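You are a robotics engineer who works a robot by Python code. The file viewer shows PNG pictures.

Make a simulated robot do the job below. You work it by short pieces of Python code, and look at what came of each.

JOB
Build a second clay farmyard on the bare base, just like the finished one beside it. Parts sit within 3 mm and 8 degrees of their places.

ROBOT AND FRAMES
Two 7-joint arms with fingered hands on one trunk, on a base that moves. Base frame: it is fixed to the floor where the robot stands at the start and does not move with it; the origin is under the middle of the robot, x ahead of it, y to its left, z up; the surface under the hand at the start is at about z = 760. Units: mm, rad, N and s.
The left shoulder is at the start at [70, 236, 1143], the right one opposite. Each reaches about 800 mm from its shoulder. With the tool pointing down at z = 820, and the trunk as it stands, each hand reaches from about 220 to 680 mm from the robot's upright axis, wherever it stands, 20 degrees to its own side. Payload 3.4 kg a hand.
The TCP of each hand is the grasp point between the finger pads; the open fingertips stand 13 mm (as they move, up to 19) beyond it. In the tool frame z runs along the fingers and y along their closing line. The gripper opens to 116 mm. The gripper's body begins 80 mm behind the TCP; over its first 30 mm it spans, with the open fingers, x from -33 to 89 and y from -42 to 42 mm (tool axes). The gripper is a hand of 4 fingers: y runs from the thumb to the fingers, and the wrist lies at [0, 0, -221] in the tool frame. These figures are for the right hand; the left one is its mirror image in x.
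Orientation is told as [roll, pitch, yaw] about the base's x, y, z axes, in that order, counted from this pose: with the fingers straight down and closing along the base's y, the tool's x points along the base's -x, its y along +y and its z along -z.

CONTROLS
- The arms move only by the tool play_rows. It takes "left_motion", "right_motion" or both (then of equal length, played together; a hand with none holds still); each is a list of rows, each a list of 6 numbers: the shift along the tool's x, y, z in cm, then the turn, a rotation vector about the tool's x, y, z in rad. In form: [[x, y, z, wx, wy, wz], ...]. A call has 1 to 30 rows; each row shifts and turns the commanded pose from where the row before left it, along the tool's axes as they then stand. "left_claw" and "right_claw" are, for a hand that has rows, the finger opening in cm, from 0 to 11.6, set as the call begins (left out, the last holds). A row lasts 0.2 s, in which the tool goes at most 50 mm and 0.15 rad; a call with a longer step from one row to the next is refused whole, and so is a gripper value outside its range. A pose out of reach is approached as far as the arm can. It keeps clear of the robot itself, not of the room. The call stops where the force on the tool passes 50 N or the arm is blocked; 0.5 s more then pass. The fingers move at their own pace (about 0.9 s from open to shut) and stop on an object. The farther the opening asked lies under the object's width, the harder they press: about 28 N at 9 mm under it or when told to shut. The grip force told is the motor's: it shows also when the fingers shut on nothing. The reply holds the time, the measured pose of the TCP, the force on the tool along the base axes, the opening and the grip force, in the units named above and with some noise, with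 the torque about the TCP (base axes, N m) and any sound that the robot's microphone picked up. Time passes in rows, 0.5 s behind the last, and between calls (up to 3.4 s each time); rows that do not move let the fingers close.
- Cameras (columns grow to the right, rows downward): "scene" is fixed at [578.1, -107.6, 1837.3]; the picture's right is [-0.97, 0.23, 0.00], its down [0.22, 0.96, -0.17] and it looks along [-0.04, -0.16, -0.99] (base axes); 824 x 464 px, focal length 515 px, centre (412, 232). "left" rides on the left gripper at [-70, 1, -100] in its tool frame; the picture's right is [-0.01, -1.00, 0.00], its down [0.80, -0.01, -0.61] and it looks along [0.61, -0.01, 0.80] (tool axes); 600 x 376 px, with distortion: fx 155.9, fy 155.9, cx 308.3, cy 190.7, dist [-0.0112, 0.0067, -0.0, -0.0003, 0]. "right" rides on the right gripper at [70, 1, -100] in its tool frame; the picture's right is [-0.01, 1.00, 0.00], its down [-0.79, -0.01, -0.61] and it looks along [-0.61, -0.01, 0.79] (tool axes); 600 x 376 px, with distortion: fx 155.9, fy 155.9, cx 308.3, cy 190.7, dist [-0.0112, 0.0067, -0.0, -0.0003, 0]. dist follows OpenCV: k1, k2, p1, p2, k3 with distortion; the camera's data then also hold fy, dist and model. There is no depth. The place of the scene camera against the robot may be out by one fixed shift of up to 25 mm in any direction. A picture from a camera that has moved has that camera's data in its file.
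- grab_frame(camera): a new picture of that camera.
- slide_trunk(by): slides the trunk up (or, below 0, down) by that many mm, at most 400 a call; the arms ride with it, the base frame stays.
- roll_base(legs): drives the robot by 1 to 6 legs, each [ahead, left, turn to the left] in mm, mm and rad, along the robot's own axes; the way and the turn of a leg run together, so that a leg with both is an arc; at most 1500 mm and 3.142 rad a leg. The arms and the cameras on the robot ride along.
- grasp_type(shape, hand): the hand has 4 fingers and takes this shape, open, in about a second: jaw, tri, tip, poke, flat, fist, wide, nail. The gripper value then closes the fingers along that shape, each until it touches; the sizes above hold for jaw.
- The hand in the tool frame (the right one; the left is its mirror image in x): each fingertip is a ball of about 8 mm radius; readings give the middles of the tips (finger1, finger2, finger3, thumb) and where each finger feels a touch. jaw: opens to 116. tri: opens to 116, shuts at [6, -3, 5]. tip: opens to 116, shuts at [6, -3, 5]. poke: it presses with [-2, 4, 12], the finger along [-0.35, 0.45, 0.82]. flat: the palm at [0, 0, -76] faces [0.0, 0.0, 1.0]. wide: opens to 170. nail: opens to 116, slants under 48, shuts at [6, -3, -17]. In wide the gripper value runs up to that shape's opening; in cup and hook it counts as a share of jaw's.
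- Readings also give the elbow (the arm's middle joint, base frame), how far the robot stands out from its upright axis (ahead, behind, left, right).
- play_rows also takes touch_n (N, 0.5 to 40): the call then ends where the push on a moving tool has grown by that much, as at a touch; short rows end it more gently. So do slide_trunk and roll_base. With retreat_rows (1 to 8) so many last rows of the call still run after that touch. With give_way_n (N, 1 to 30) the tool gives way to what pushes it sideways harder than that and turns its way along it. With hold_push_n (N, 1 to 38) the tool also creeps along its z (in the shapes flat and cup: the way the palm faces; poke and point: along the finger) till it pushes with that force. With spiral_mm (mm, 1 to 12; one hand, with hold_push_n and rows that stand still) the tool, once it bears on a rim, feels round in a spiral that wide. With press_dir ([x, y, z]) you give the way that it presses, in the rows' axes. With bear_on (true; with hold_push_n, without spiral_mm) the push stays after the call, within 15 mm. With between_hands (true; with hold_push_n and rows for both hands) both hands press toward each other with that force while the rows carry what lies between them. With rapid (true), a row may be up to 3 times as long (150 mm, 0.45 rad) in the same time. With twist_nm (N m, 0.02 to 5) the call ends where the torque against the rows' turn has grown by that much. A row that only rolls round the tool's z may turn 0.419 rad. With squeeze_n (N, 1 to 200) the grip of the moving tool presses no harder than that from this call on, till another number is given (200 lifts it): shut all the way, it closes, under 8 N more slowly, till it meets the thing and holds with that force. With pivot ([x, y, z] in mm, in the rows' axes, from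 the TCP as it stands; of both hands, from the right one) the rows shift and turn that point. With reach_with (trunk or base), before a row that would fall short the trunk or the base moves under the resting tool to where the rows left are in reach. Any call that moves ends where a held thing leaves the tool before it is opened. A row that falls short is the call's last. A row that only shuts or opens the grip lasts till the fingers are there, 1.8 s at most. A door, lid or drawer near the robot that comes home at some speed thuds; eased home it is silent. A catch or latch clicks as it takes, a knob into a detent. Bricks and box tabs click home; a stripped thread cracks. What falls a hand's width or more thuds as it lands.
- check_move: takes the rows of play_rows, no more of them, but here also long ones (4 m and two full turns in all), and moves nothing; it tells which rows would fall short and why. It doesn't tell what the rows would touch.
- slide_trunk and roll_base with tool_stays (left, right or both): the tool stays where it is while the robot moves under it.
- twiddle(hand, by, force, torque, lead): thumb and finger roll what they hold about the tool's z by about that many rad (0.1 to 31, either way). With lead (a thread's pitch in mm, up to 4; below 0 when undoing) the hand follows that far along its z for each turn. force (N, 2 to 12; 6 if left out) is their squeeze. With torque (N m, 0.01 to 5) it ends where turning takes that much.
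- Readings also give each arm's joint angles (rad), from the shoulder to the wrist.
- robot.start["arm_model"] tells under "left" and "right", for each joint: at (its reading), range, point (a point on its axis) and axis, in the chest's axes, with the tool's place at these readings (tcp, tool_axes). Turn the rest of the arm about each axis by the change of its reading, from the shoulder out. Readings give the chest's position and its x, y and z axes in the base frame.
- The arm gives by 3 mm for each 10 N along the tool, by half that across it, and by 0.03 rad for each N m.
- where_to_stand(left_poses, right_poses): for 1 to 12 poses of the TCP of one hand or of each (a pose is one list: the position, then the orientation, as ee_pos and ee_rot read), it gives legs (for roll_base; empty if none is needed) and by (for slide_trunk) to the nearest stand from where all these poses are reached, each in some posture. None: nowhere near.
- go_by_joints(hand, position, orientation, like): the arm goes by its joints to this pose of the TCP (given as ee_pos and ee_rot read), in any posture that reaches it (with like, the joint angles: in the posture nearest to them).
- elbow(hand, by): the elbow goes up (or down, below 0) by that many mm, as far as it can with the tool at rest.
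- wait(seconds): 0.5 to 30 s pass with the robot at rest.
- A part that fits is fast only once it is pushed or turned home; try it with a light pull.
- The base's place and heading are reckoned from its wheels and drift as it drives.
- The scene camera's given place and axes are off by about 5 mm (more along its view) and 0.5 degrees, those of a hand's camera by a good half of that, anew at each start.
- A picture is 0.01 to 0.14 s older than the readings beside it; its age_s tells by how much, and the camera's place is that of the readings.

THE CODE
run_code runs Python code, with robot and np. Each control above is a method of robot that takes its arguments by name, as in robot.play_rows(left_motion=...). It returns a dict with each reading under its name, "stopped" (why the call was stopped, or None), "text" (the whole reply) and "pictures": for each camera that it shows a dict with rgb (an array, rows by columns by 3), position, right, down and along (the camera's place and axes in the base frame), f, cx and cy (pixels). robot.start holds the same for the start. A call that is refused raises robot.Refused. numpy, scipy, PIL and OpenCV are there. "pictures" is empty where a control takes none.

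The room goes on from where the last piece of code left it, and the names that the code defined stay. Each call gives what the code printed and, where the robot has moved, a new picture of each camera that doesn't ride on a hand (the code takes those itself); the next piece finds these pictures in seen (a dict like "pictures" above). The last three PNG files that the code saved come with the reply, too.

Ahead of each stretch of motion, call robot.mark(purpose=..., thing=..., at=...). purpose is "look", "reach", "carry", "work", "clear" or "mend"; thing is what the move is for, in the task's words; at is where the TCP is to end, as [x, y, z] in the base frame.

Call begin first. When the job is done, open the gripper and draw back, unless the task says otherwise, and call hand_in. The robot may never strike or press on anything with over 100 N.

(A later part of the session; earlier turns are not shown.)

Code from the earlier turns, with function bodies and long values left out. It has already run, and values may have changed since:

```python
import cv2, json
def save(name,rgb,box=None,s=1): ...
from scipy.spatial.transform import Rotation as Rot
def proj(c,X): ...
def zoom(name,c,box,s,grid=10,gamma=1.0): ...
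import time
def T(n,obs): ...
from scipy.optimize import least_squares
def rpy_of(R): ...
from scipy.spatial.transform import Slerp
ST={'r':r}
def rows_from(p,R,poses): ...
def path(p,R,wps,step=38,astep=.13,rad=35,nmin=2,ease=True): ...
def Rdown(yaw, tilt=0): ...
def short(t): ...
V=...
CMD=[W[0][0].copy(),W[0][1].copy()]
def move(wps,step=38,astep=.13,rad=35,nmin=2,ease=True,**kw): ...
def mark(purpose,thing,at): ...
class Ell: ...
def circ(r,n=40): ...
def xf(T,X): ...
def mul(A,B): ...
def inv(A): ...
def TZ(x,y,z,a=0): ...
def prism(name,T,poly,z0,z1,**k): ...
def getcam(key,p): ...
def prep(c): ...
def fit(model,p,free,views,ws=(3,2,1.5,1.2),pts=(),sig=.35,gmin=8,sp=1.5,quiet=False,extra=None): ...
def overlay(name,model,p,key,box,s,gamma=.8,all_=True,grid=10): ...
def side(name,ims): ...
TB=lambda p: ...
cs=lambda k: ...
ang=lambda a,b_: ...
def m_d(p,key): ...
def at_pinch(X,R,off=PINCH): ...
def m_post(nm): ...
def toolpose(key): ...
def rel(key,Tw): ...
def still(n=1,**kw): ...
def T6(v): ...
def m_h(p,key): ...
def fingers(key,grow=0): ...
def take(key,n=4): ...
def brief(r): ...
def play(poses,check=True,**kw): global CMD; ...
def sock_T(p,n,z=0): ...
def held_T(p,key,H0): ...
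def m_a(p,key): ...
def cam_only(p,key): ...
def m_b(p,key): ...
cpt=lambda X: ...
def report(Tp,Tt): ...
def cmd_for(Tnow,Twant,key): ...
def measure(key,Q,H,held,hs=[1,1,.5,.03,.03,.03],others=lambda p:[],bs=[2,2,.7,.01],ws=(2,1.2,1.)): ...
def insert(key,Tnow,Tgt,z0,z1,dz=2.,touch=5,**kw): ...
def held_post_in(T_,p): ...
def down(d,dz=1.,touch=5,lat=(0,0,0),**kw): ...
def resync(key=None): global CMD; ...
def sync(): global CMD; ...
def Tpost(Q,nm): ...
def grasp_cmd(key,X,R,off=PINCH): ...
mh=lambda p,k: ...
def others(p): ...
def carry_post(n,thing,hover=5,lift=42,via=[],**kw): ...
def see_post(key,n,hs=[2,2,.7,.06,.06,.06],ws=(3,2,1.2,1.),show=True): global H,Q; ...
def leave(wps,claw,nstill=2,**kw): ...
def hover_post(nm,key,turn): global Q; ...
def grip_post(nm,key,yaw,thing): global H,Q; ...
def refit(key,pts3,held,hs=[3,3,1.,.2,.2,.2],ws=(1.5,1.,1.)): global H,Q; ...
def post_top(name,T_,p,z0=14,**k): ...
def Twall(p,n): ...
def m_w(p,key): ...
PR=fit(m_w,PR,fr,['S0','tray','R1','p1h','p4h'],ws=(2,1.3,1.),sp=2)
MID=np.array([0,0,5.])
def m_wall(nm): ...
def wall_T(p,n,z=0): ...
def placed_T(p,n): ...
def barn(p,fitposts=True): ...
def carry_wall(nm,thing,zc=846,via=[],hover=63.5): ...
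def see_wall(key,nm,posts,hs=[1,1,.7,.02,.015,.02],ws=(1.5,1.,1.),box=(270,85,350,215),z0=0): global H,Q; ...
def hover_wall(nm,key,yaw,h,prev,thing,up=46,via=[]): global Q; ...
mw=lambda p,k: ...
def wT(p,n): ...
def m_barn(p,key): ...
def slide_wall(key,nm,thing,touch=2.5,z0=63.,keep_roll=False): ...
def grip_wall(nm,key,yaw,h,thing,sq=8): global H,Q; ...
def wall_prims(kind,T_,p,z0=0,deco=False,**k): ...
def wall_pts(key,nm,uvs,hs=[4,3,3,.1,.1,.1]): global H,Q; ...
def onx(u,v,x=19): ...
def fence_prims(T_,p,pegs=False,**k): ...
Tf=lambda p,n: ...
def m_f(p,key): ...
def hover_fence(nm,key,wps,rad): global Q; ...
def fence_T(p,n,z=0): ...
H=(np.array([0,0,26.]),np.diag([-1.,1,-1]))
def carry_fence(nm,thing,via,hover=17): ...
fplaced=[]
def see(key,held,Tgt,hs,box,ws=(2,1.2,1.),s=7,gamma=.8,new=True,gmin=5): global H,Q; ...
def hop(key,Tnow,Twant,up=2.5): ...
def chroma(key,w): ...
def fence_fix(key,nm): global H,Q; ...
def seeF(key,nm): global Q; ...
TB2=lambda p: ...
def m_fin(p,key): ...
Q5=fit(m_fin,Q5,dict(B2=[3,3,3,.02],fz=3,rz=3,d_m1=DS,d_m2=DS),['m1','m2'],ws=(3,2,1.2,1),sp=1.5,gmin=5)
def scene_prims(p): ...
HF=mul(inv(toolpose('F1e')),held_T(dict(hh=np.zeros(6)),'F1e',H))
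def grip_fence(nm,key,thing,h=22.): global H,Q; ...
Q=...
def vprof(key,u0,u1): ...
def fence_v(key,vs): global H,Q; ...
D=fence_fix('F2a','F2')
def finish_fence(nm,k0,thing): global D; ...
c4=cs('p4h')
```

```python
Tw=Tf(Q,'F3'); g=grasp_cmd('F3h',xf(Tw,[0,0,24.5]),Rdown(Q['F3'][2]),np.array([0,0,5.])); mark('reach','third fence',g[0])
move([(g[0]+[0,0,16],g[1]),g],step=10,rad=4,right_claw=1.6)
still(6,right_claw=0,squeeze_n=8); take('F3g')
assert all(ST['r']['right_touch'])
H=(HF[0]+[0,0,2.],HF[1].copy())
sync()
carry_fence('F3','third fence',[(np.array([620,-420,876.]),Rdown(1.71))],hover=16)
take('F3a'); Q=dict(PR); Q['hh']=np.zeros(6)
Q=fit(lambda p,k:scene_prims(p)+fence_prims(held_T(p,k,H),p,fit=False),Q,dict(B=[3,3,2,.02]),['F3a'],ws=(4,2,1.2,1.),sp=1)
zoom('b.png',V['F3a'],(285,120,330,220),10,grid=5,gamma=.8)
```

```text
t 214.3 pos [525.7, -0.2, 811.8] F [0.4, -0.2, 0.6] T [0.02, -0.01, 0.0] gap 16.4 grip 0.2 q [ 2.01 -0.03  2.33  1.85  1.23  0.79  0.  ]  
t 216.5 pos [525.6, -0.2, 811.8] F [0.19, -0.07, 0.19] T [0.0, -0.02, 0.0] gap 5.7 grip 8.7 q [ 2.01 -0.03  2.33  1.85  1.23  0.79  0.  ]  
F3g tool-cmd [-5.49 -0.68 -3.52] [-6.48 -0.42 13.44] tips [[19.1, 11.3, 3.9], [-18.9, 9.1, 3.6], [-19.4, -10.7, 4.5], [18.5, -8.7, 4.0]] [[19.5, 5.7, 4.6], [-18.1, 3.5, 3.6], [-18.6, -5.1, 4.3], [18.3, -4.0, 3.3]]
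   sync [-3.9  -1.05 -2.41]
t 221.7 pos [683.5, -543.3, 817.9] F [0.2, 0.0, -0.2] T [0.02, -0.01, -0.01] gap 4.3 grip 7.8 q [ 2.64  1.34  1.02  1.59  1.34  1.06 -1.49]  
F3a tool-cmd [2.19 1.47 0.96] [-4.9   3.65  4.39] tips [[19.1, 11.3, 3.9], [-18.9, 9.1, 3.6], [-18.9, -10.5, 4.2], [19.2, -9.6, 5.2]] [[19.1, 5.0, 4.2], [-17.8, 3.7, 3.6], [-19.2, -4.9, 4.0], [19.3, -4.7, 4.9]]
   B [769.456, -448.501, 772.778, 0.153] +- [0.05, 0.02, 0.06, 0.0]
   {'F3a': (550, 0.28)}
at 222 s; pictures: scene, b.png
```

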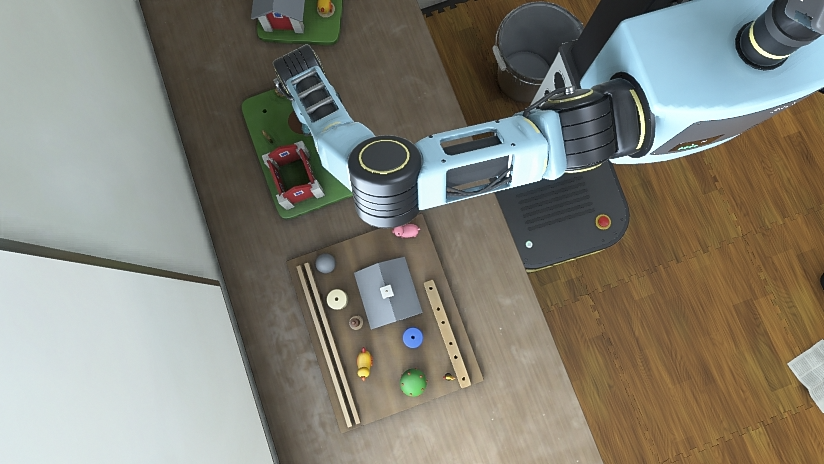

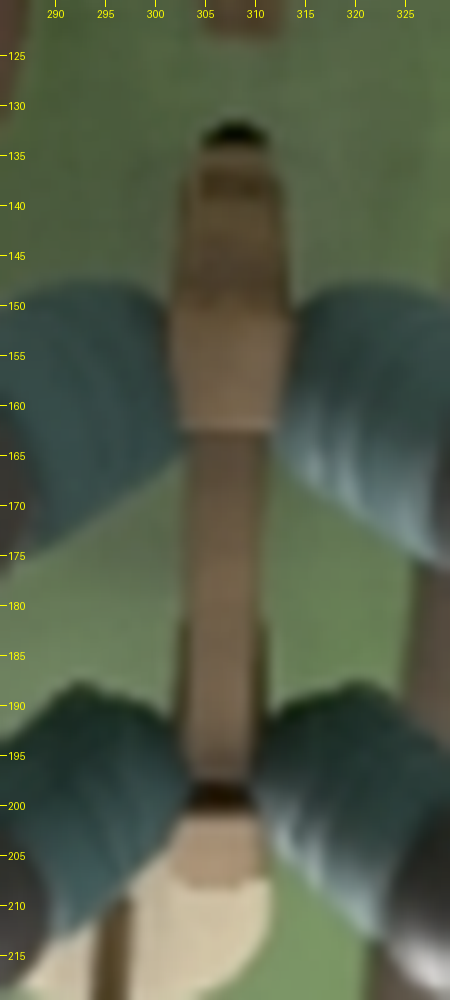

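```python
fence_v('F3a',[133.9,151.0,162.5,201.0,208.2])
D=fence_fix('F3a','F3')
finish_fence('F3','F3a','third fence')
```

```text
dv [ 1.05  0.    0.33 -0.    0.01  0.  ] [ 0.05  0.15 -0.18 -0.03  0.07]
   hh [0.007, 1.013, 0.004, -0.017, 0.0, -0.005] +- [0.0199, 0.0317, 0.02, 0.0033, 0.0005, 0.0016]
   fb 8.074 +- 0.08
   ft 6.17 +- 0.08
   {'F3a#': (167, 0.37)}
part in target frame: pos [-0.16 -0.03 17.05] rot deg [1.2  0.61 0.65]
pegs [[-22.282829855064715, -0.03492088737844054, 5.281062599065926], [21.711871563019, 0.4682947426472718, 4.819520441340057]]
t 224.6 pos [684.0, -543.8, 804.3] F [-1.1, -0.6, 1.3] T [-0.01, 0.03, -0.02] gap 4.3 grip 8.2 q [ 2.66  1.37  1.03  1.59  1.39  1.04 -1.51] STOPPED stopped in row 12 (right hand): the force on the tool changed by as much as was asked; the commanded pose now lies on the row's line, as far along as the tool got {'stopped in row 12 (right hand)': "the force on the tool changed by as much as was asked; the commanded pose now lies on the row's line, as far along as the tool got"}
   sync [2.42 1.06 8.66]
F3az tool-cmd [-0.27 -0.81 -1.  ] [-8.91  2.19  7.68] tips [[19.1, 11.3, 3.9], [-18.9, 9.1, 3.6], [-18.9, -10.5, 4.2], [19.2, -9.6, 5.2]] [[18.7, 4.8, 3.8], [-18.3, 3.7, 4.2], [-19.1, -4.7, 4.6], [19.1, -4.0, 4.5]]
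   hh [-0.004, 0.098, 0.0, -0.006, 0.0, 0.002] +- [0.0199, 0.0338, 0.02, 0.0039, 0.0005, 0.0018]
   fb 7.926 +- 0.09
   ft 6.169 +- 0.07
   {'F3az#': (170, 0.35)}
part in target frame: pos [-0.68 -0.37  3.07] rot deg [0.29 0.25 0.03]
pegs [[-22.72820934613117, -0.3168317384163825, -8.834283477441812], [21.271372750936155, -0.2951751527234431, -9.024825535075559]]
at 225 s; pictures: scene, a.png
```

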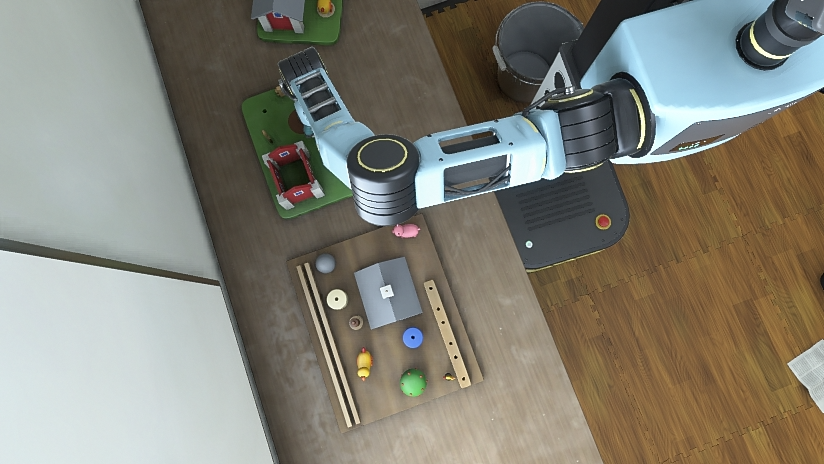

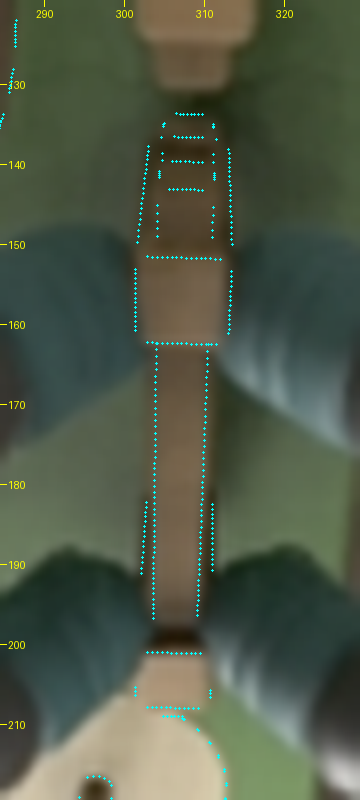

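```python
fplaced.append('F3')
def E_(n,T_,c,r,**k): return Ell(n,xf(T_,c),T_[1]@np.diag(np.broadcast_to(np.asarray(r,float),3)),**k)
def pig_prims(T_,p,**k):
    pr=[E_('pb',T_,[0,0,p['pbz']],p['pbr'],**k),E_('ph',T_,[p['phc'][0],0,p['phc'][1]],p['phr'],**k),E_('ps',T_,[p['psc'][0],0,p['psc'][1]],p['psr'],**k),E_('pt',T_,[p['ptc'][0],0,p['ptc'][1]],p['ptr'],**k)]
    for s_ in(-1,1):
        pr.append(E_('pe',T_,[p['pec'][0],s_*p['pec'][1],p['pec'][2]],p['per'],**k))
        for a in(-1,1): pr.append(prism('pl',T_,circ(p['plr'],12)+[a*p['plc'][0],s_*p['plc'][1]],0,14,**k))
    return pr
PR.update(pbz=20.,pbr=np.array([22,13.5,12.]),phc=np.array([18,34.]),phr=11.5,psc=np.array([29,33.]),psr=np.array([3,4.5,4.]),ptc=np.array([-23,27.]),ptr=2.5,pec=np.array([20,9.5,44.]),per=np.array([2.3,3,4.]),plr=3.5,plc=np.array([12,8.]),pig=np.array([567,-294,-.12]),pig2=np.array([0,0,0,0.]),B2=Q5['B2'],d_m1=Q5['d_m1'],d_m2=Q5['d_m2'])
Tpig=lambda p:TZ(p['pig'][0],p['pig'][1],p['zt'],p['pig'][2])
Tpig2=lambda p:mul(TB2(p),TZ(-52+p['pig2'][0],-120+p['pig2'][1],p['pig2'][2],np.pi/2+p['pig2'][3]))
m_pig=lambda p,k:pig_prims(Tpig2(p) if k in('m1','m2') else Tpig(p),p)
tl=lambda p:xf(Tpig(p),[p['ptc'][0],0,p['ptc'][1]]); er=lambda s_:(lambda p:xf(Tpig(p),[p['pec'][0],s_*p['pec'][1],p['pec'][2]]))
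pts=[(tl,'tray',(396.7,83),.7),(tl,'p3h',(276.3,106),.7),(tl,'g1h',(108.3,164),.7),(tl,'S0',(418.3,228),.7),(er(-1),'tray',(376,63),1),(er(-1),'p2g0',(295.7,81.3),1),(er(1),'p2g0',(329.3,95.7),1),(er(-1),'p3h',(233.3,131.7),1),(er(1),'p3h',(250.3,147.5),1),(er(1),'g1h',(132.5,171.7),1),(er(-1),'g1h',(138.5,185),1)]
pts=[(a,b_,np.array(c_),d) for a,b_,c_,d in pts]
dv={'d_'+k:[.8,.8,.8,2,2,2] for k in('p2g0','p3h','g1h')}
Q=fit(lambda p,k:[],PR,dict(pig=[5,5,.1],ptc=2,pec=2,**dv),[],ws=(1,1),pts=pts)
fr=dict(pig=[2,2,.05],pig2=[2,2,2,.05],pbz=2,pbr=2,phc=2,phr=1,psc=2,psr=1,ptc=2,ptr=1,pec=2,per=1,plr=1,plc=2,**dv)
t0=time.time()
Q=fit(m_pig,Q,fr,['tray','p2g0','p3h','g1h','m1','m2'],ws=(3,2,1.2),sp=2,gmin=6); print(time.time()-t0)
side('a.png',[overlay(None,m_pig,Q,'p2g0',(280,0,360,120),5),overlay(None,m_pig,Q,'p3h',(225,90,290,160),7),overlay(None,m_pig,Q,'g1h',(100,140,170,195),7),overlay(None,m_pig,Q,'m2',(300,125,355,170),8)])
```

```text
pig [564.456, -289.246, -0.111] +- [1.43, 0.44, 0.01]
   ptc [-22.701, 28.258] +- [1.4, 1.06]
   pec [19.212, 9.752, 44.801] +- [1.4, 0.32, 0.95]
   d_p2g0 [0.607, -0.376, -0.197, 0.271, 0.317, 0.228] +- [0.55, 0.65, 0.73, 1.97, 1.97, 1.99]
   d_p3h [0.047, 0.411, 0.086, -0.445, 0.016, 0.008] +- [0.59, 0.63, 0.74, 1.93, 1.92, 1.98]
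   d_g1h [0.776, 0.201, 0.964, -0.383, 2.341, -0.219] +- [0.74, 0.64, 0.7, 1.91, 1.78, 1.88]
   {'pts': (11, 0.37)}
   pig [563.293, -289.457, -0.103] +- [0.14, 0.08, 0.0]
   pig2 [0.083, 0.015, 0.582, -0.007] +- [0.09, 0.13, 0.34, 0.0]
   pbz 19.695 +- 0.26
   pbr [23.301, 13.522, 15.022] +- [0.13, 0.05, 0.23]
   phc [18.68, 33.581] +- [0.1, 0.26]
   phr 11.357 +- 0.0441
   psc [29.6, 32.501] +- [0.35, 0.38]
   psr [2.574, 4.341, 2.938] +- [0.39, 0.15, 0.31]
   ptc [-23.144, 26.114] +- [0.18, 0.35]
   ptr 1.943 +- 0.09
   pec [19.831, 9.702, 43.544] +- [0.1, 0.06, 0.27]
   per [1.945, 3.0, 3.557] +- [0.06, 0.06, 0.25]
   plr 3.559 +- 0.09
   plc [12.765, 7.728] +- [0.1, 0.1]
   d_p2g0 [0.83, -1.618, 0.4, 0.473, 0.048, -0.724] +- [0.22, 0.3, 0.31, 1.83, 1.87, 1.62]
   d_p3h [0.628, 0.172, -0.581, 0.302, 0.72, 1.083] +- [0.35, 0.37, 0.44, 1.77, 1.81, 1.76]
   d_g1h [1.329, 0.025, 0.631, 0.167, 2.738, 1.266] +- [0.59, 0.47, 0.59, 1.7, 1.55, 1.7]
   {'tray': (92, 0.35), 'p2g0': (139, 0.41), 'p3h': (110, 0.27), 'g1h': (157, 0.4), 'm1': (72, 0.41), 'm2': (96, 0.58)}
43.78259587287903
at 225 s; pictures: a.png
```

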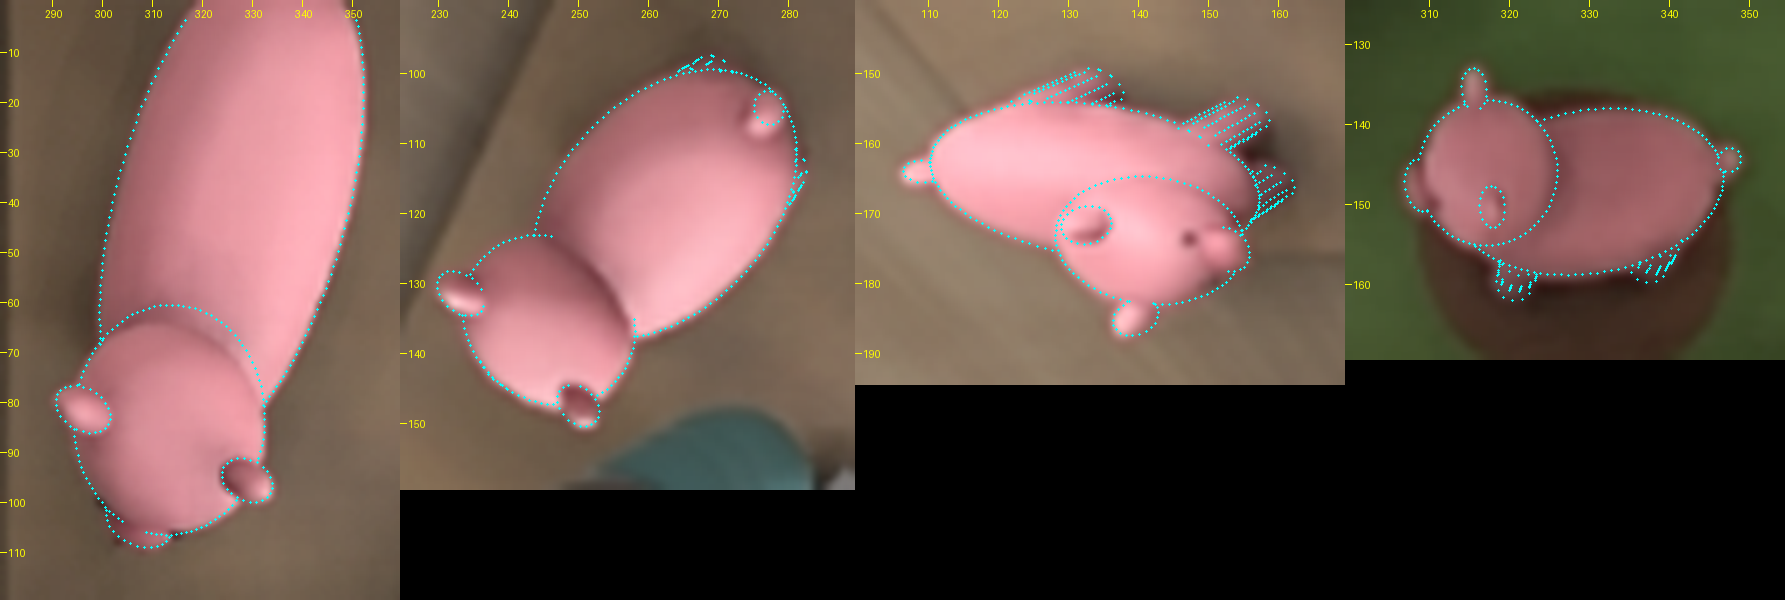

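```python
for k in 'pbz pbr phc phr psc psr ptc ptr pec per plr plc pig'.split(): PR[k]=Q[k]
def pig_prims(T_,p,**k):
    pr=[E_('pb',T_,[0,0,p['pbz']],p['pbr'],**k),E_('ph',T_,[p['phc'][0],0,p['phc'][1]],p['phr'],**k),E_('ps',T_,[p['psc'][0],0,p['psc'][1]],p['psr'],**k),E_('pt',T_,[p['ptc'][0],0,p['ptc'][1]],p['ptr'],fit=False)]
    for s_ in(-1,1):
        pr.append(E_('pe',T_,[p['pec'][0],s_*p['pec'][1],p['pec'][2]],p['per'],**k))
        for a in(-1,1): pr.append(prism('pl',T_,circ(p['plr'],16)+[a*p['plc'][0],s_*p['plc'][1]],0,14,fit=False))
    return pr
g=at_pinch([PR['pig'][0],PR['pig'][1],PR['zt']+60],Rdown(PR['pig'][2]),MID)
mark('clear','third fence',CMD[0]+[0,0,45])
still(1,right_claw=1.8)
move([(np.r_[CMD[0][:2]+[-4,0],832],CMD[1])],step=16,nmin=2,ease=False) if False else None
mark('reach','pig',g[0]-[0,0,40])
move([(np.r_[CMD[0][:2],850],CMD[1]),(np.array([630,-470,858.]),Rdown(1.25)),(g[0]+[0,0,20],g[1]),g],rad=[20,40,16],step=36)
take('pigh')
Q=fit(lambda p,k:pig_prims(Tpig(p),p),PR,dict(pig=[3,3,.05],zt=.7),['pigh'],ws=(3,2,1.2,1.),sp=1)
overlay('a.png',lambda p,k:pig_prims(Tpig(p),p),Q,'pigh',(260,100,350,210),7)
```

```text
t 225.6 pos [684.0, -543.9, 804.9] F [0.29, 0.06, 1.14] T [0.02, -0.01, -0.04] gap 18.2 grip 0.0 q [ 2.66  1.37  1.03  1.59  1.39  1.04 -1.51]  
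t 229.8 pos [561.9, -289.1, 832.2] F [-0.3, 0.1, 0.1] T [0.0, 0.02, 0.04] gap 18.2 grip 0.1 q [2.33 0.49 1.85 2.4  1.52 0.65 0.54]  
pigh tool-cmd [-1.7   0.21 -2.47] [-3.05 -0.07  8.24] tips [[18.7, 17.1, 4.0], [-19.7, 17.5, 5.9], [-19.3, -17.9, 3.9], [19.3, -16.7, 4.6]] None
   pig [564.545, -289.133, -0.109] +- [0.17, 0.06, 0.0]
   zt 767.698 +- 0.27
   {'pigh': (118, 0.36)}
at 230 s; pictures: scene, a.png
```

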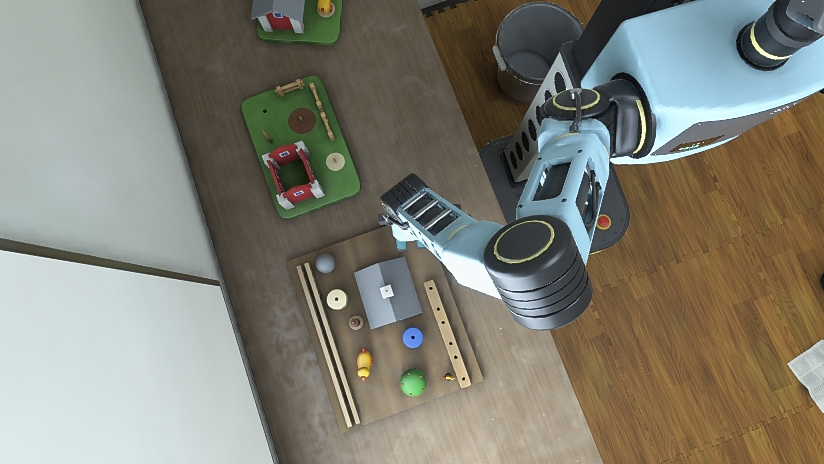

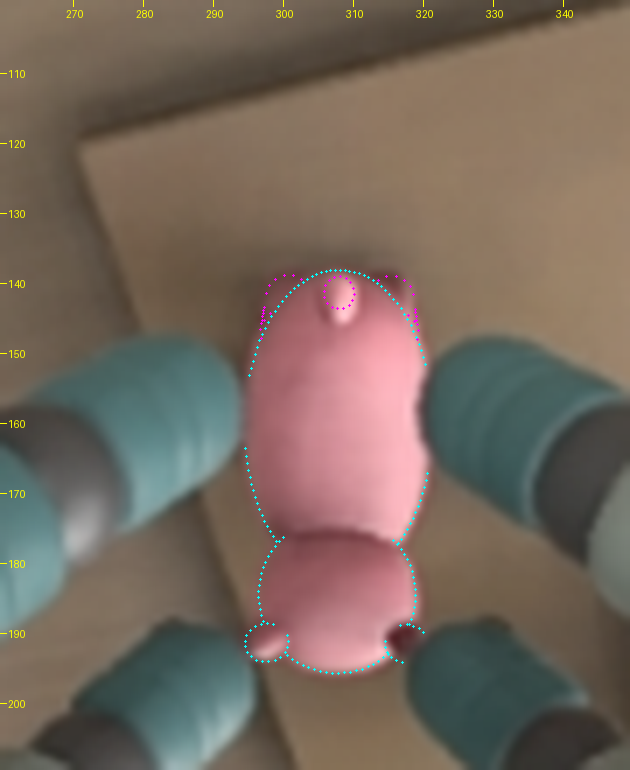

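```python
import inspect
save('a.png',V['pigh']['rgb'],None,2)
sc=robot.grab_frame(camera='scene')['pictures']['scene']
save('b.png',sc['rgb'],None,2)
side('c.png',[zoom(None,V['m1'],(150,20,470,330),2.5,grid=50),zoom(None,V['m2'],(150,20,470,330),2.5,grid=50)])
print(ST['r']['text'][:1500])
```

```text
time: 229.8
left_ee_pos: [-51.9, 136.8, 1066.1]
left_ee_rot: [0.001, 0.001, 1.645]
left_ft_force: [-0.1, 0.3, -0.1]
left_torque: [-0.03, 0.0, 0.0]
left_finger_gap: 116.1
left_grip_force: 0.0
left_shape: jaw
left_fingertips: [[-19.8, 66.5, 4.6], [19.0, 66.0, 5.4], [19.2, -66.1, 5.4], [-19.3, -66.2, 5.4]]
left_joint angles: [1.7, 0.297, -1.279, 1.126, -1.6, 1.922, -0.73]
left_elbow: [-229.9, -90.4, 1185.4]
right_ee_pos: [561.9, -289.1, 832.2]
right_ee_rot: [-0.005, -0.002, -0.096]
right_ft_force: [-0.3, 0.1, 0.1]
right_torque: [0.0, 0.02, 0.04]
right_finger_gap: 18.2
right_grip_force: 0.1
right_shape: tip
right_fingertips: [[18.7, 17.1, 4.0], [-19.7, 17.5, 5.9], [-19.3, -17.9, 3.9], [19.3, -16.7, 4.6]]
right_joint angles: [2.328, 0.489, 1.85, 2.405, 1.525, 0.653, 0.541]
right_elbow: [453.5, -134.4, 1293.3]
right joints allow a turn about the tool's z of: [2.443, -4.014]
trunk travel left (down, up): [-649.0, 291.0]
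robot x, y, heading: [86.1, -404.7, 1.647]
stands out: [646.0, 263.0, 363.0, 531.0]
chest position: [86.0, -402.5, 1142.1]
chest axes: [[-0.0755, 0.9971, -0.0024], [-0.9971, -0.0755, 0.0009], [0.0007, 0.0025, 1.0]]
at 230 s; pictures: a.png, b.png, c.png
```

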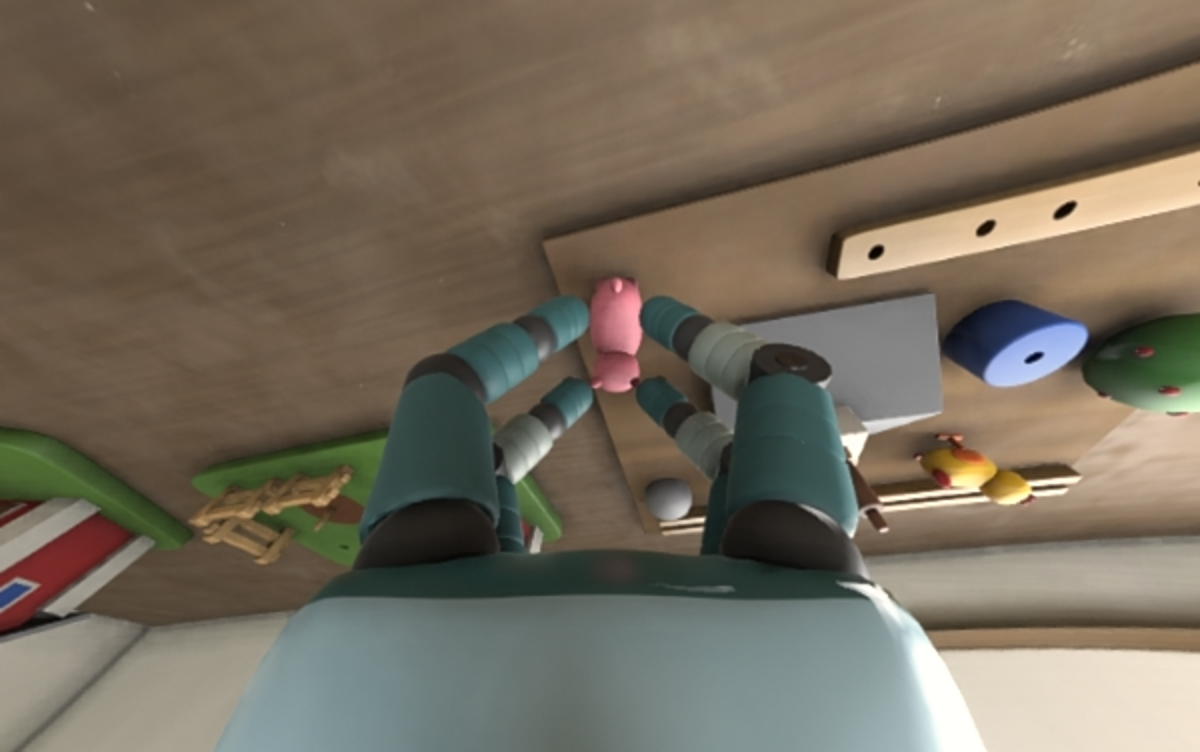

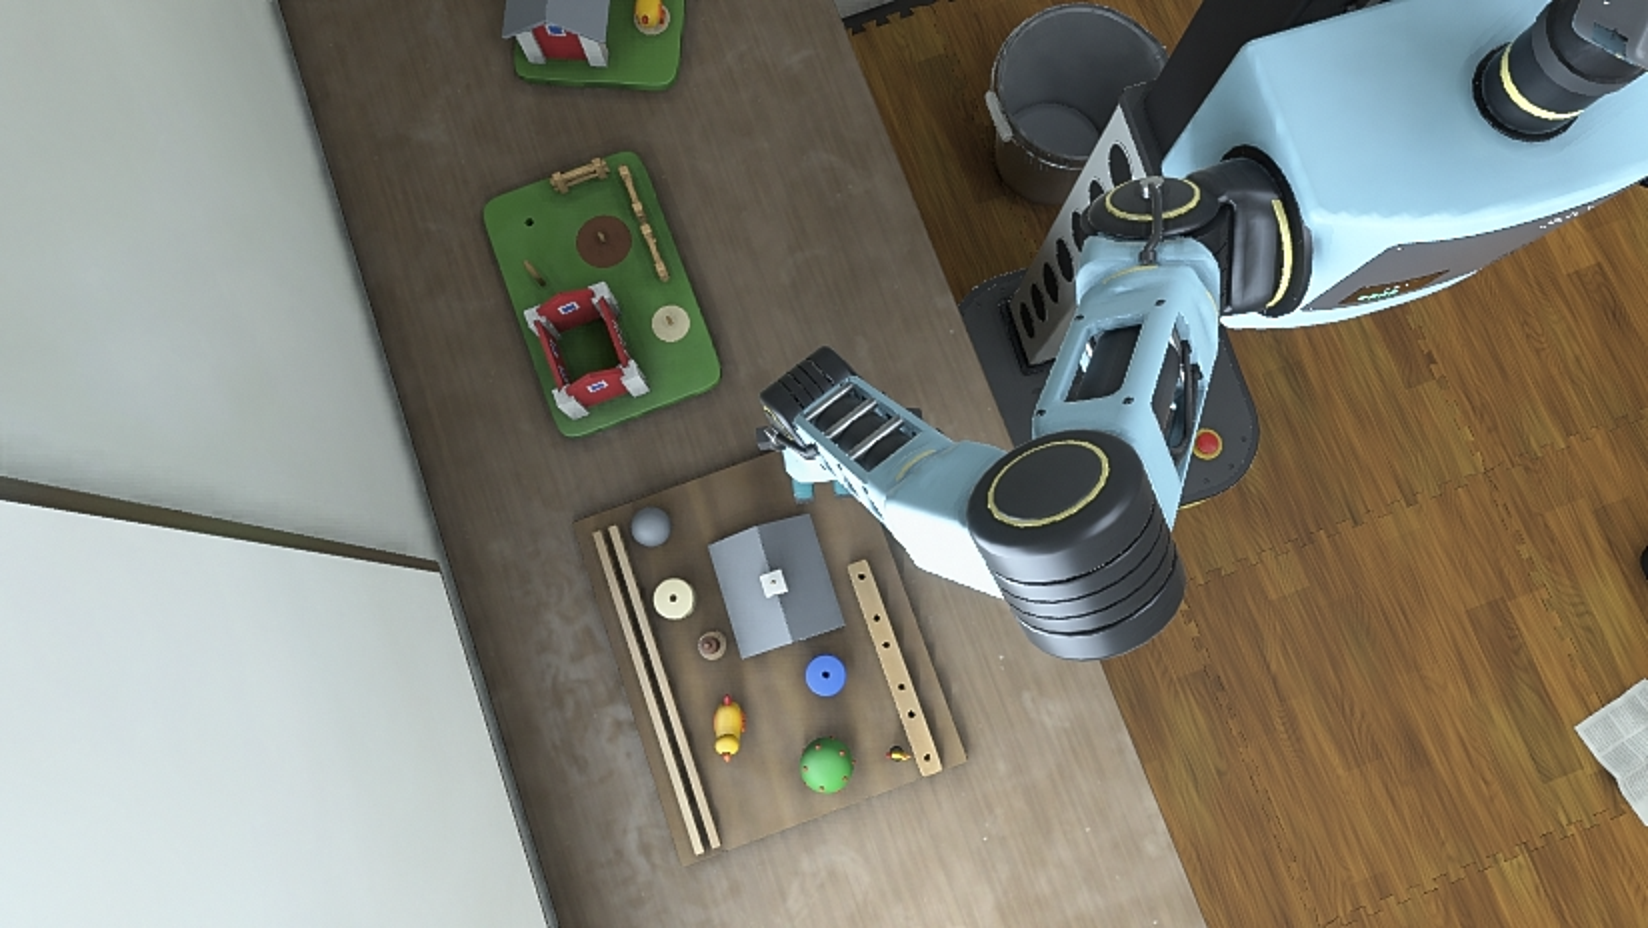

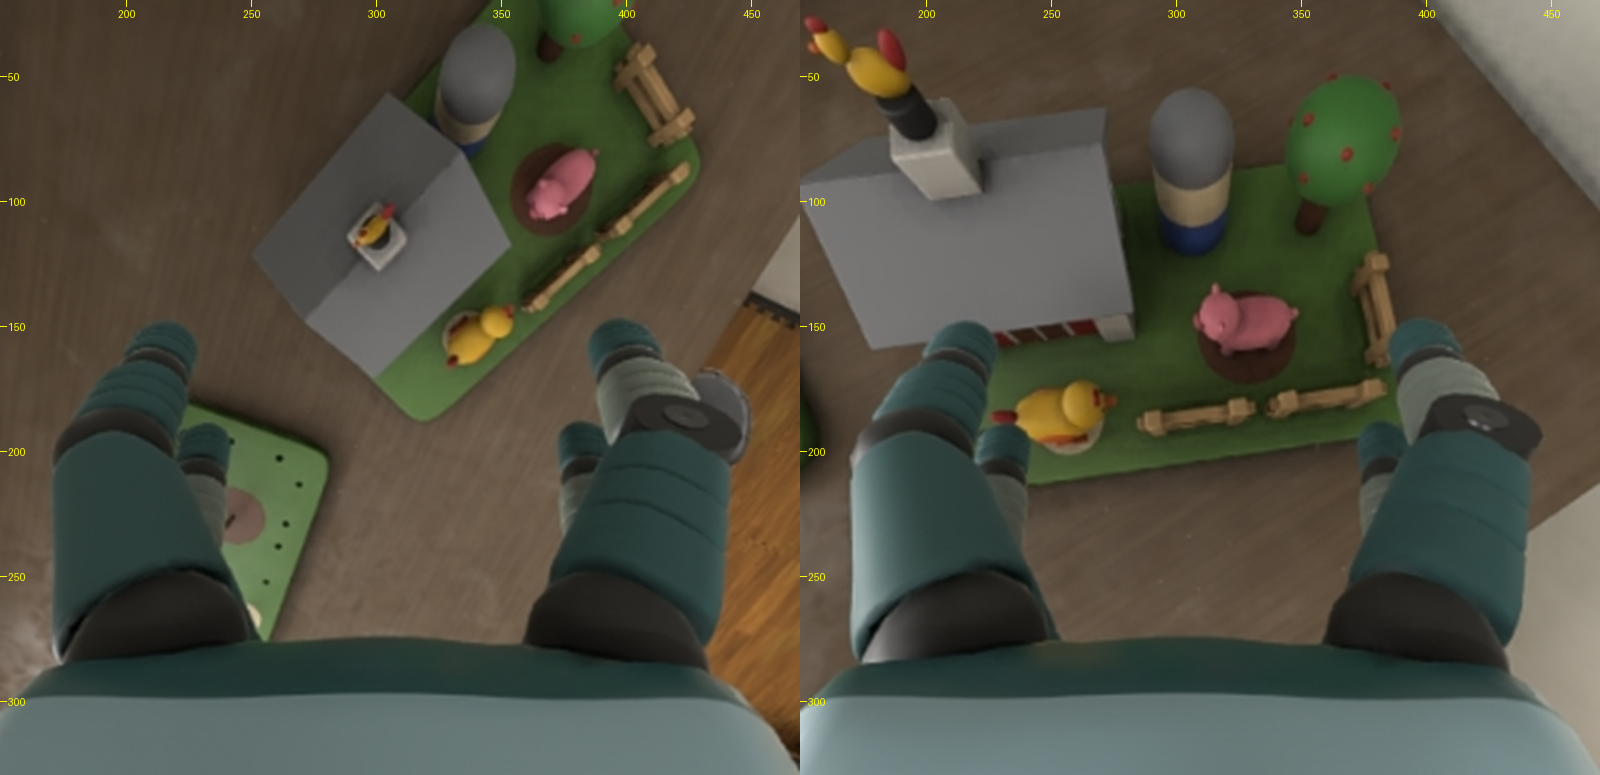

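```python
Qp=dict(Q)
Xp=np.array([Qp['pig'][0],Qp['pig'][1],Qp['zt']+19.7])
g=grasp_cmd('pigh',Xp,Rdown(Qp['pig'][2]),MID)
print(g[0],CMD[0])
mark('reach','pig',g[0])
p0=CMD[0].copy()
fr=[0.02,0.12,0.35,0.6,0.82,0.95,1,1]
poses=[]
for f in fr:
    lat=min(1,f*4)
    poses.append((np.array([p0[0]+(g[0][0]-p0[0])*lat,p0[1]+(g[0][1]-p0[1])*lat,p0[2]+(g[0][2]-p0[2])*f]),g[1]))
play(poses,right_claw=3.6)
take('pigg')
Q=dict(Qp); Q['d_pigg']=np.zeros(6)
m=lambda p,k:pig_prims(Tpig(p),p)
box=(250,100,370,220)
side('a.png',[zoom(None,V['pigg'],box,6),overlay(None,m,Q,'pigg',box,6)])
print(mul(inv(toolpose('pigg')),Tpig(Q)))
```

```text
[ 566.24 -289.38  794.87] [ 563.29 -289.46  832.7 ]
t 231.6 pos [566.2, -289.7, 793.9] F [0.8, 0.1, 0.3] T [0.01, 0.04, 0.0] gap 35.6 grip 0.1 q [2.3  0.63 1.94 2.33 1.67 0.58 0.43]  
pigg tool-cmd [-1.46 -2.18 -2.17] [-2.74 -0.04  8.9 ] tips [[19.2, 25.7, 4.6], [-19.3, 25.4, 4.9], [-18.6, -26.4, 4.2], [18.5, -25.7, 4.6]] None
(array([ 0.49,  2.38, 25.  ]), array([[-1., -0.,  0.],
       [-0.,  1.,  0.],
       [-0.,  0., -1.]]))
at 232 s; pictures: scene, a.png
```

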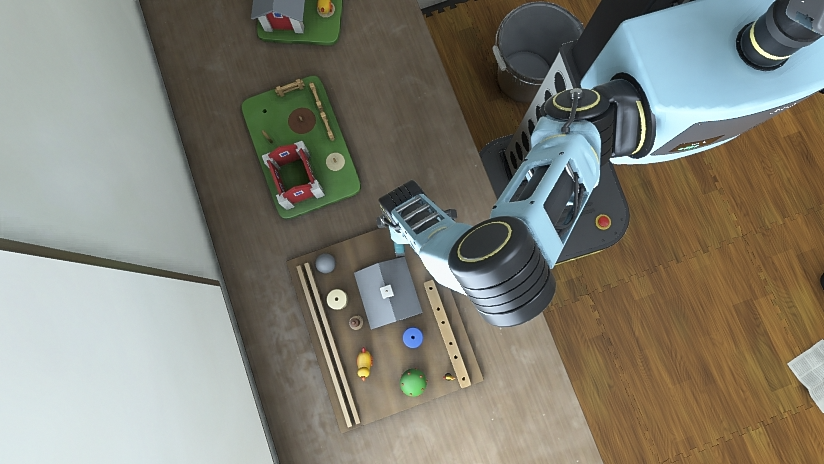

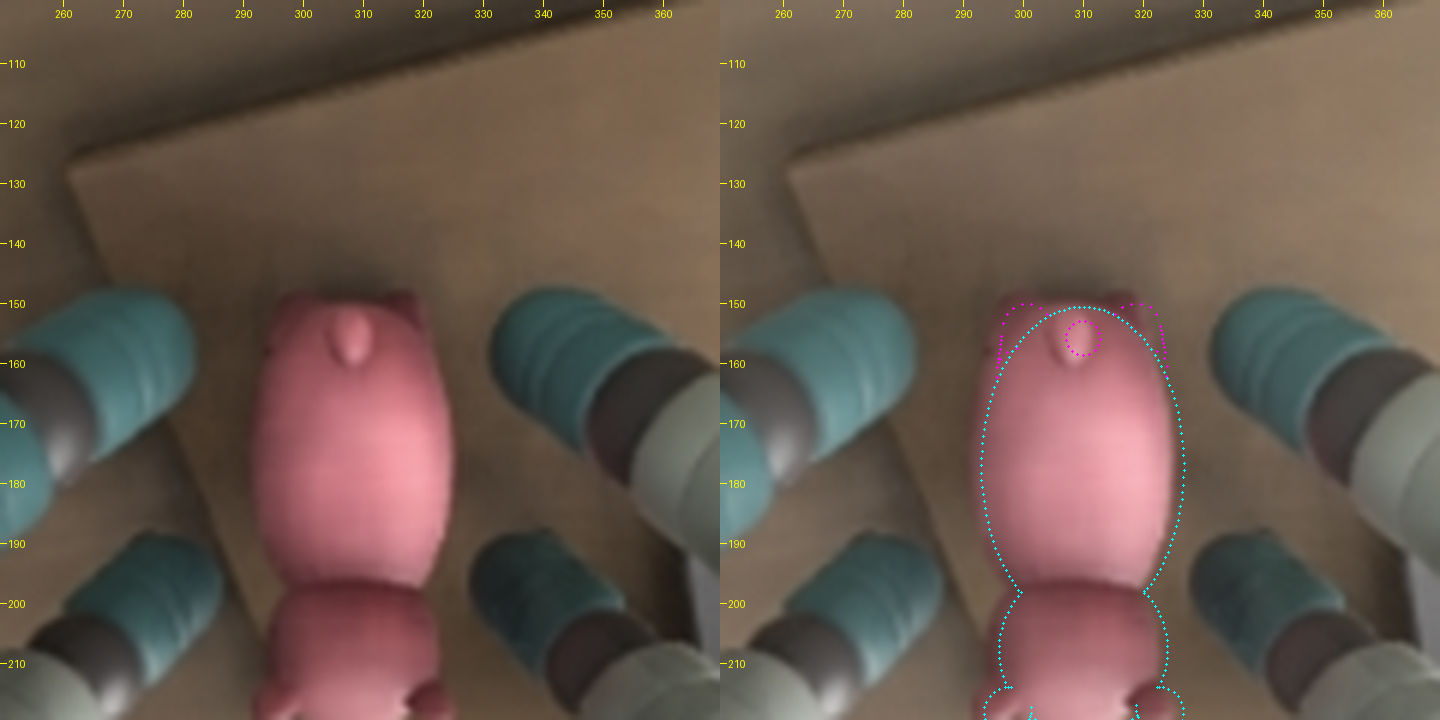

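```python
Q=fit(lambda p,k:pig_prims(Tpig(p),p),Q,dict(pig=[3,3,.05]),['pigg'],ws=(3,2,1.2),sp=1)
box=(250,120,370,240)
side('a.png',[zoom(None,V['pigg'],box,6),overlay(None,m,Q,'pigg',box,6)])
D=mul(inv(toolpose('pigg')),Tpig(Q)); print(D, np.degrees(np.arctan2(D[1][1,0],-D[1][0,0])))
```

```text
pig [563.658, -290.238, -0.114] +- [0.05, 0.04, 0.0]
   {'pigg': (197, 0.53)}
(array([ 1.25,  1.18, 25.  ]), array([[-1.  , -0.01,  0.  ],
       [-0.01,  1.  ,  0.  ],
       [-0.  ,  0.  , -1.  ]])) -0.28902852836114185
at 232 s; pictures: a.png
```

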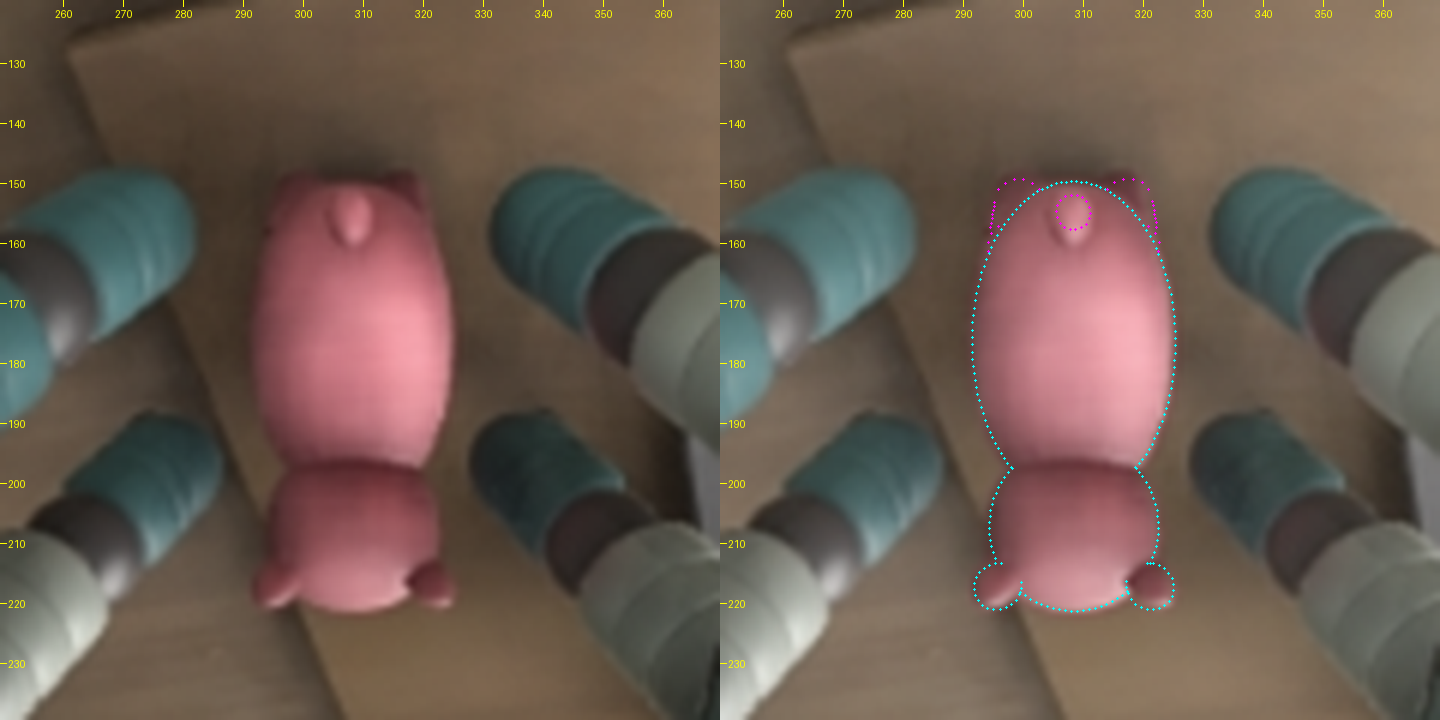

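```python
g=(CMD[0]+CMD[1]@np.array([1.1,1.0,0]),CMD[1].copy())
play([g]*6,check=False,right_claw=0,squeeze_n=8)
take('pigc')
H=mul(inv(toolpose('pigc')),Tpig(Q))
Qc=dict(Q); Qc['hh']=np.zeros(6); Qc['d_pigc']=np.zeros(6)
held=lambda T_,p,**k:pig_prims(T_,p,**k)
Qc=fit(lambda p,k:held(held_T(p,k,H),p),Qc,dict(hh=[2,2,.5,.03,.03,.05]),['pigc'],ws=(3,2,1.2),sp=1)
side('a.png',[zoom(None,V['pigc'],box,6),overlay(None,lambda p,k:held(held_T(p,k,H),p),Qc,'pigc',box,6)])
H=mul(inv(toolpose('pigc')),held_T(Qc,'pigc',H)); print(H)
```

```text
t 233.2 pos [566.0, -287.6, 794.1] F [-0.03, -0.05, 0.25] T [-0.01, -0.02, -0.01] gap 12.2 grip 6.1 q [2.31 0.63 1.95 2.33 1.67 0.58 0.43]  
pigc tool-cmd [-1.95 -1.73 -1.58] [-3.38  1.56  8.11] tips [[18.5, 17.3, 4.5], [-19.3, 13.6, 4.9], [-19.0, -14.9, 3.4], [18.7, -12.3, 4.1]] [[14.7, 11.7, 3.8], [-15.1, 8.9, 5.0], [-15.9, -9.7, 4.0], [16.1, -7.0, 5.2]]
   hh [-0.3, 3.33, 0.126, -0.018, -0.042, 0.114] +- [0.16, 0.18, 0.32, 0.01, 0.01, 0.01]
   {'pigc': (146, 0.41)}
(array([-1.42,  1.23, 24.91]), array([[-0.99, -0.12,  0.04],
       [-0.12,  0.99, -0.02],
       [-0.04, -0.02, -1.  ]]))
at 233 s; pictures: scene, a.png
```

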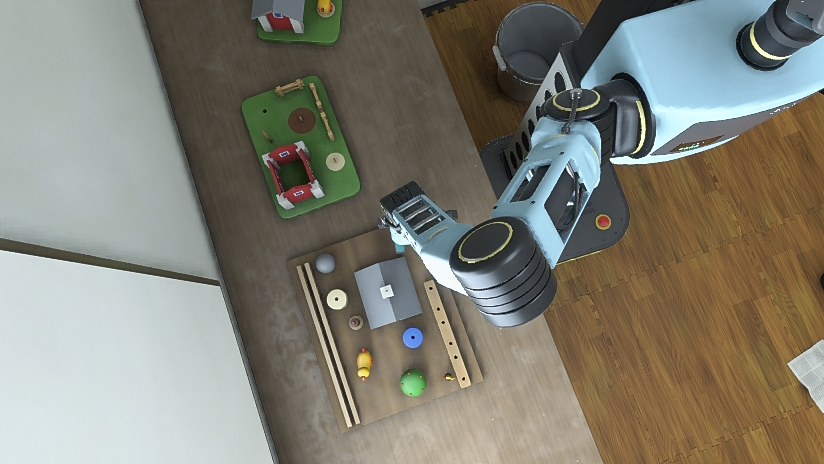

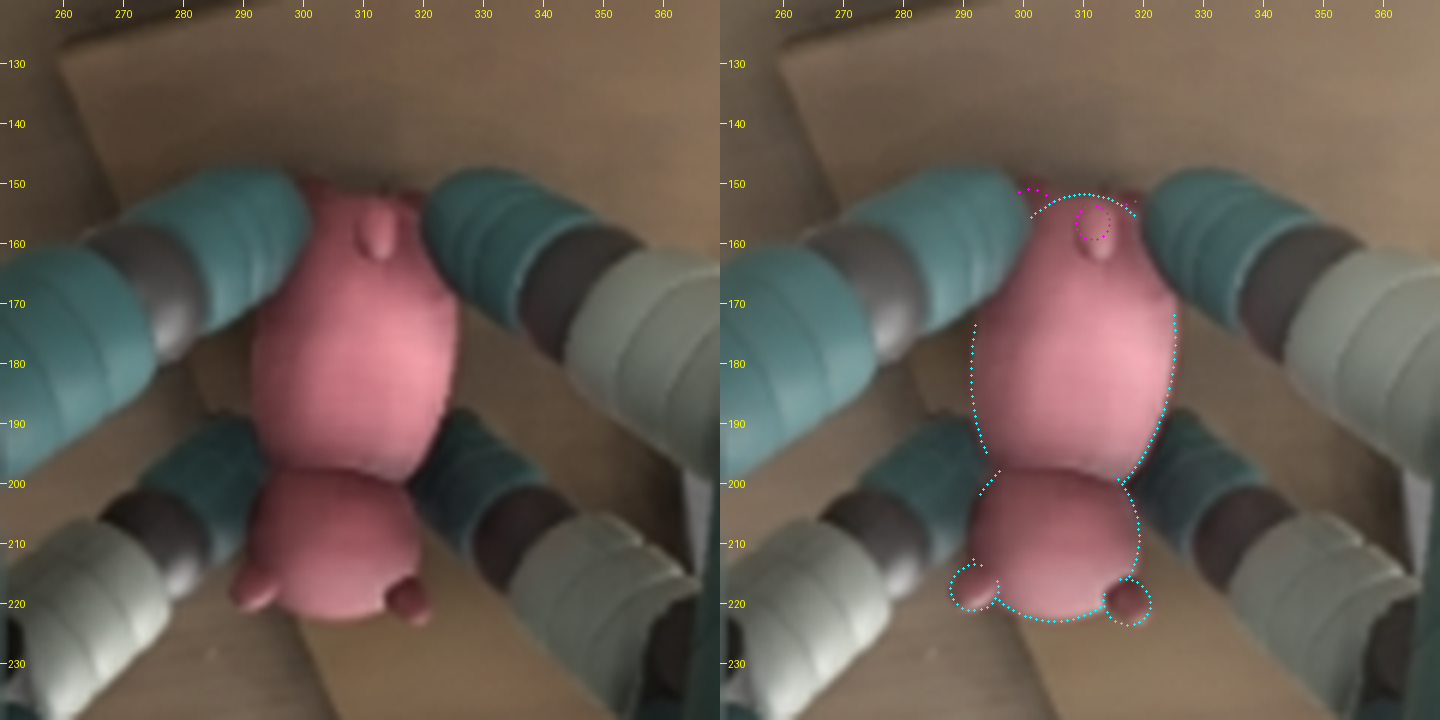

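```python
Qc=dict(Q); Qc['hh']=np.zeros(6); Qc['d_pigc']=np.zeros(6)
# it still stands on the tray: only x, y and yaw can have changed
Qc=fit(lambda p,k:pig_prims(Tpig(p),p),dict(Qc,pig=np.r_[held_T(Qc,'pigc',H)[0][:2],-0.23]),dict(pig=[3,3,.1]),['pigc'],ws=(3,2,1.2),sp=1)
H0=mul(inv(toolpose('pigc')),Tpig(Qc)); print(H0)
H=H0
pigT=lambda p,z=0:mul(TB(p),TZ(p['mud'][0],p['mud'][1],z,np.pi/2))
Tt=mul(pigT(PR,24),inv(H))
print(Tt, rpy_of(Tt[1]))
p0=CMD[0].copy()
g=(Tt[0]+[1.,1.,1.5],Tt[1])
Rm=Slerp([0,1],Rot.from_matrix([CMD[1],g[1]]))
wps=[(np.r_[p0[:2],862],Rm(.03).as_matrix()),(np.r_[g[0][:2],868],Rm(.97).as_matrix()),g]
poses=path(CMD[0],CMD[1],wps,38,.13,[35,25])
print(len(poses)); print(short(robot.check_move(right_motion=rows_from(CMD[0],CMD[1],poses))['text']))
print([p[0].round().tolist() for p in poses])
```

```text
pig [564.356, -289.151, -0.24] +- [0.06, 0.05, 0.0]
   {'pigc': (139, 0.47)}
(array([-0.99,  0.95, 25.59]), array([[-0.99, -0.13,  0.  ],
       [-0.13,  0.99, -0.  ],
       [-0.  , -0.  , -1.  ]]))
(array([ 736.82, -575.64,  822.89]), array([[ 0.28, -0.96,  0.  ],
       [-0.96, -0.28, -0.  ],
       [ 0.  , -0.  , -1.  ]])) [-0.    0.    1.86]
18
every row is in reach
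[[565.0, -288.0, 814.0], [567.0, -292.0, 848.0], [581.0, -314.0, 862.0], [593.0, -335.0, 863.0], [605.0, -355.0, 863.0], [617.0, -374.0, 864.0], [629.0, -394.0, 864.0], [641.0, -414.0, 865.0], [653.0, -434.0, 865.0], [665.0, -453.0, 865.0], [677.0, -473.0, 866.0], [689.0, -493.0, 866.0], [701.0, -513.0, 867.0], [712.0, -532.0, 867.0], [724.0, -552.0, 868.0], [737.0, -573.0, 858.0], [738.0, -575.0, 836.0], [738.0, -575.0, 824.0]]
at 233 s; pictures: scene
```

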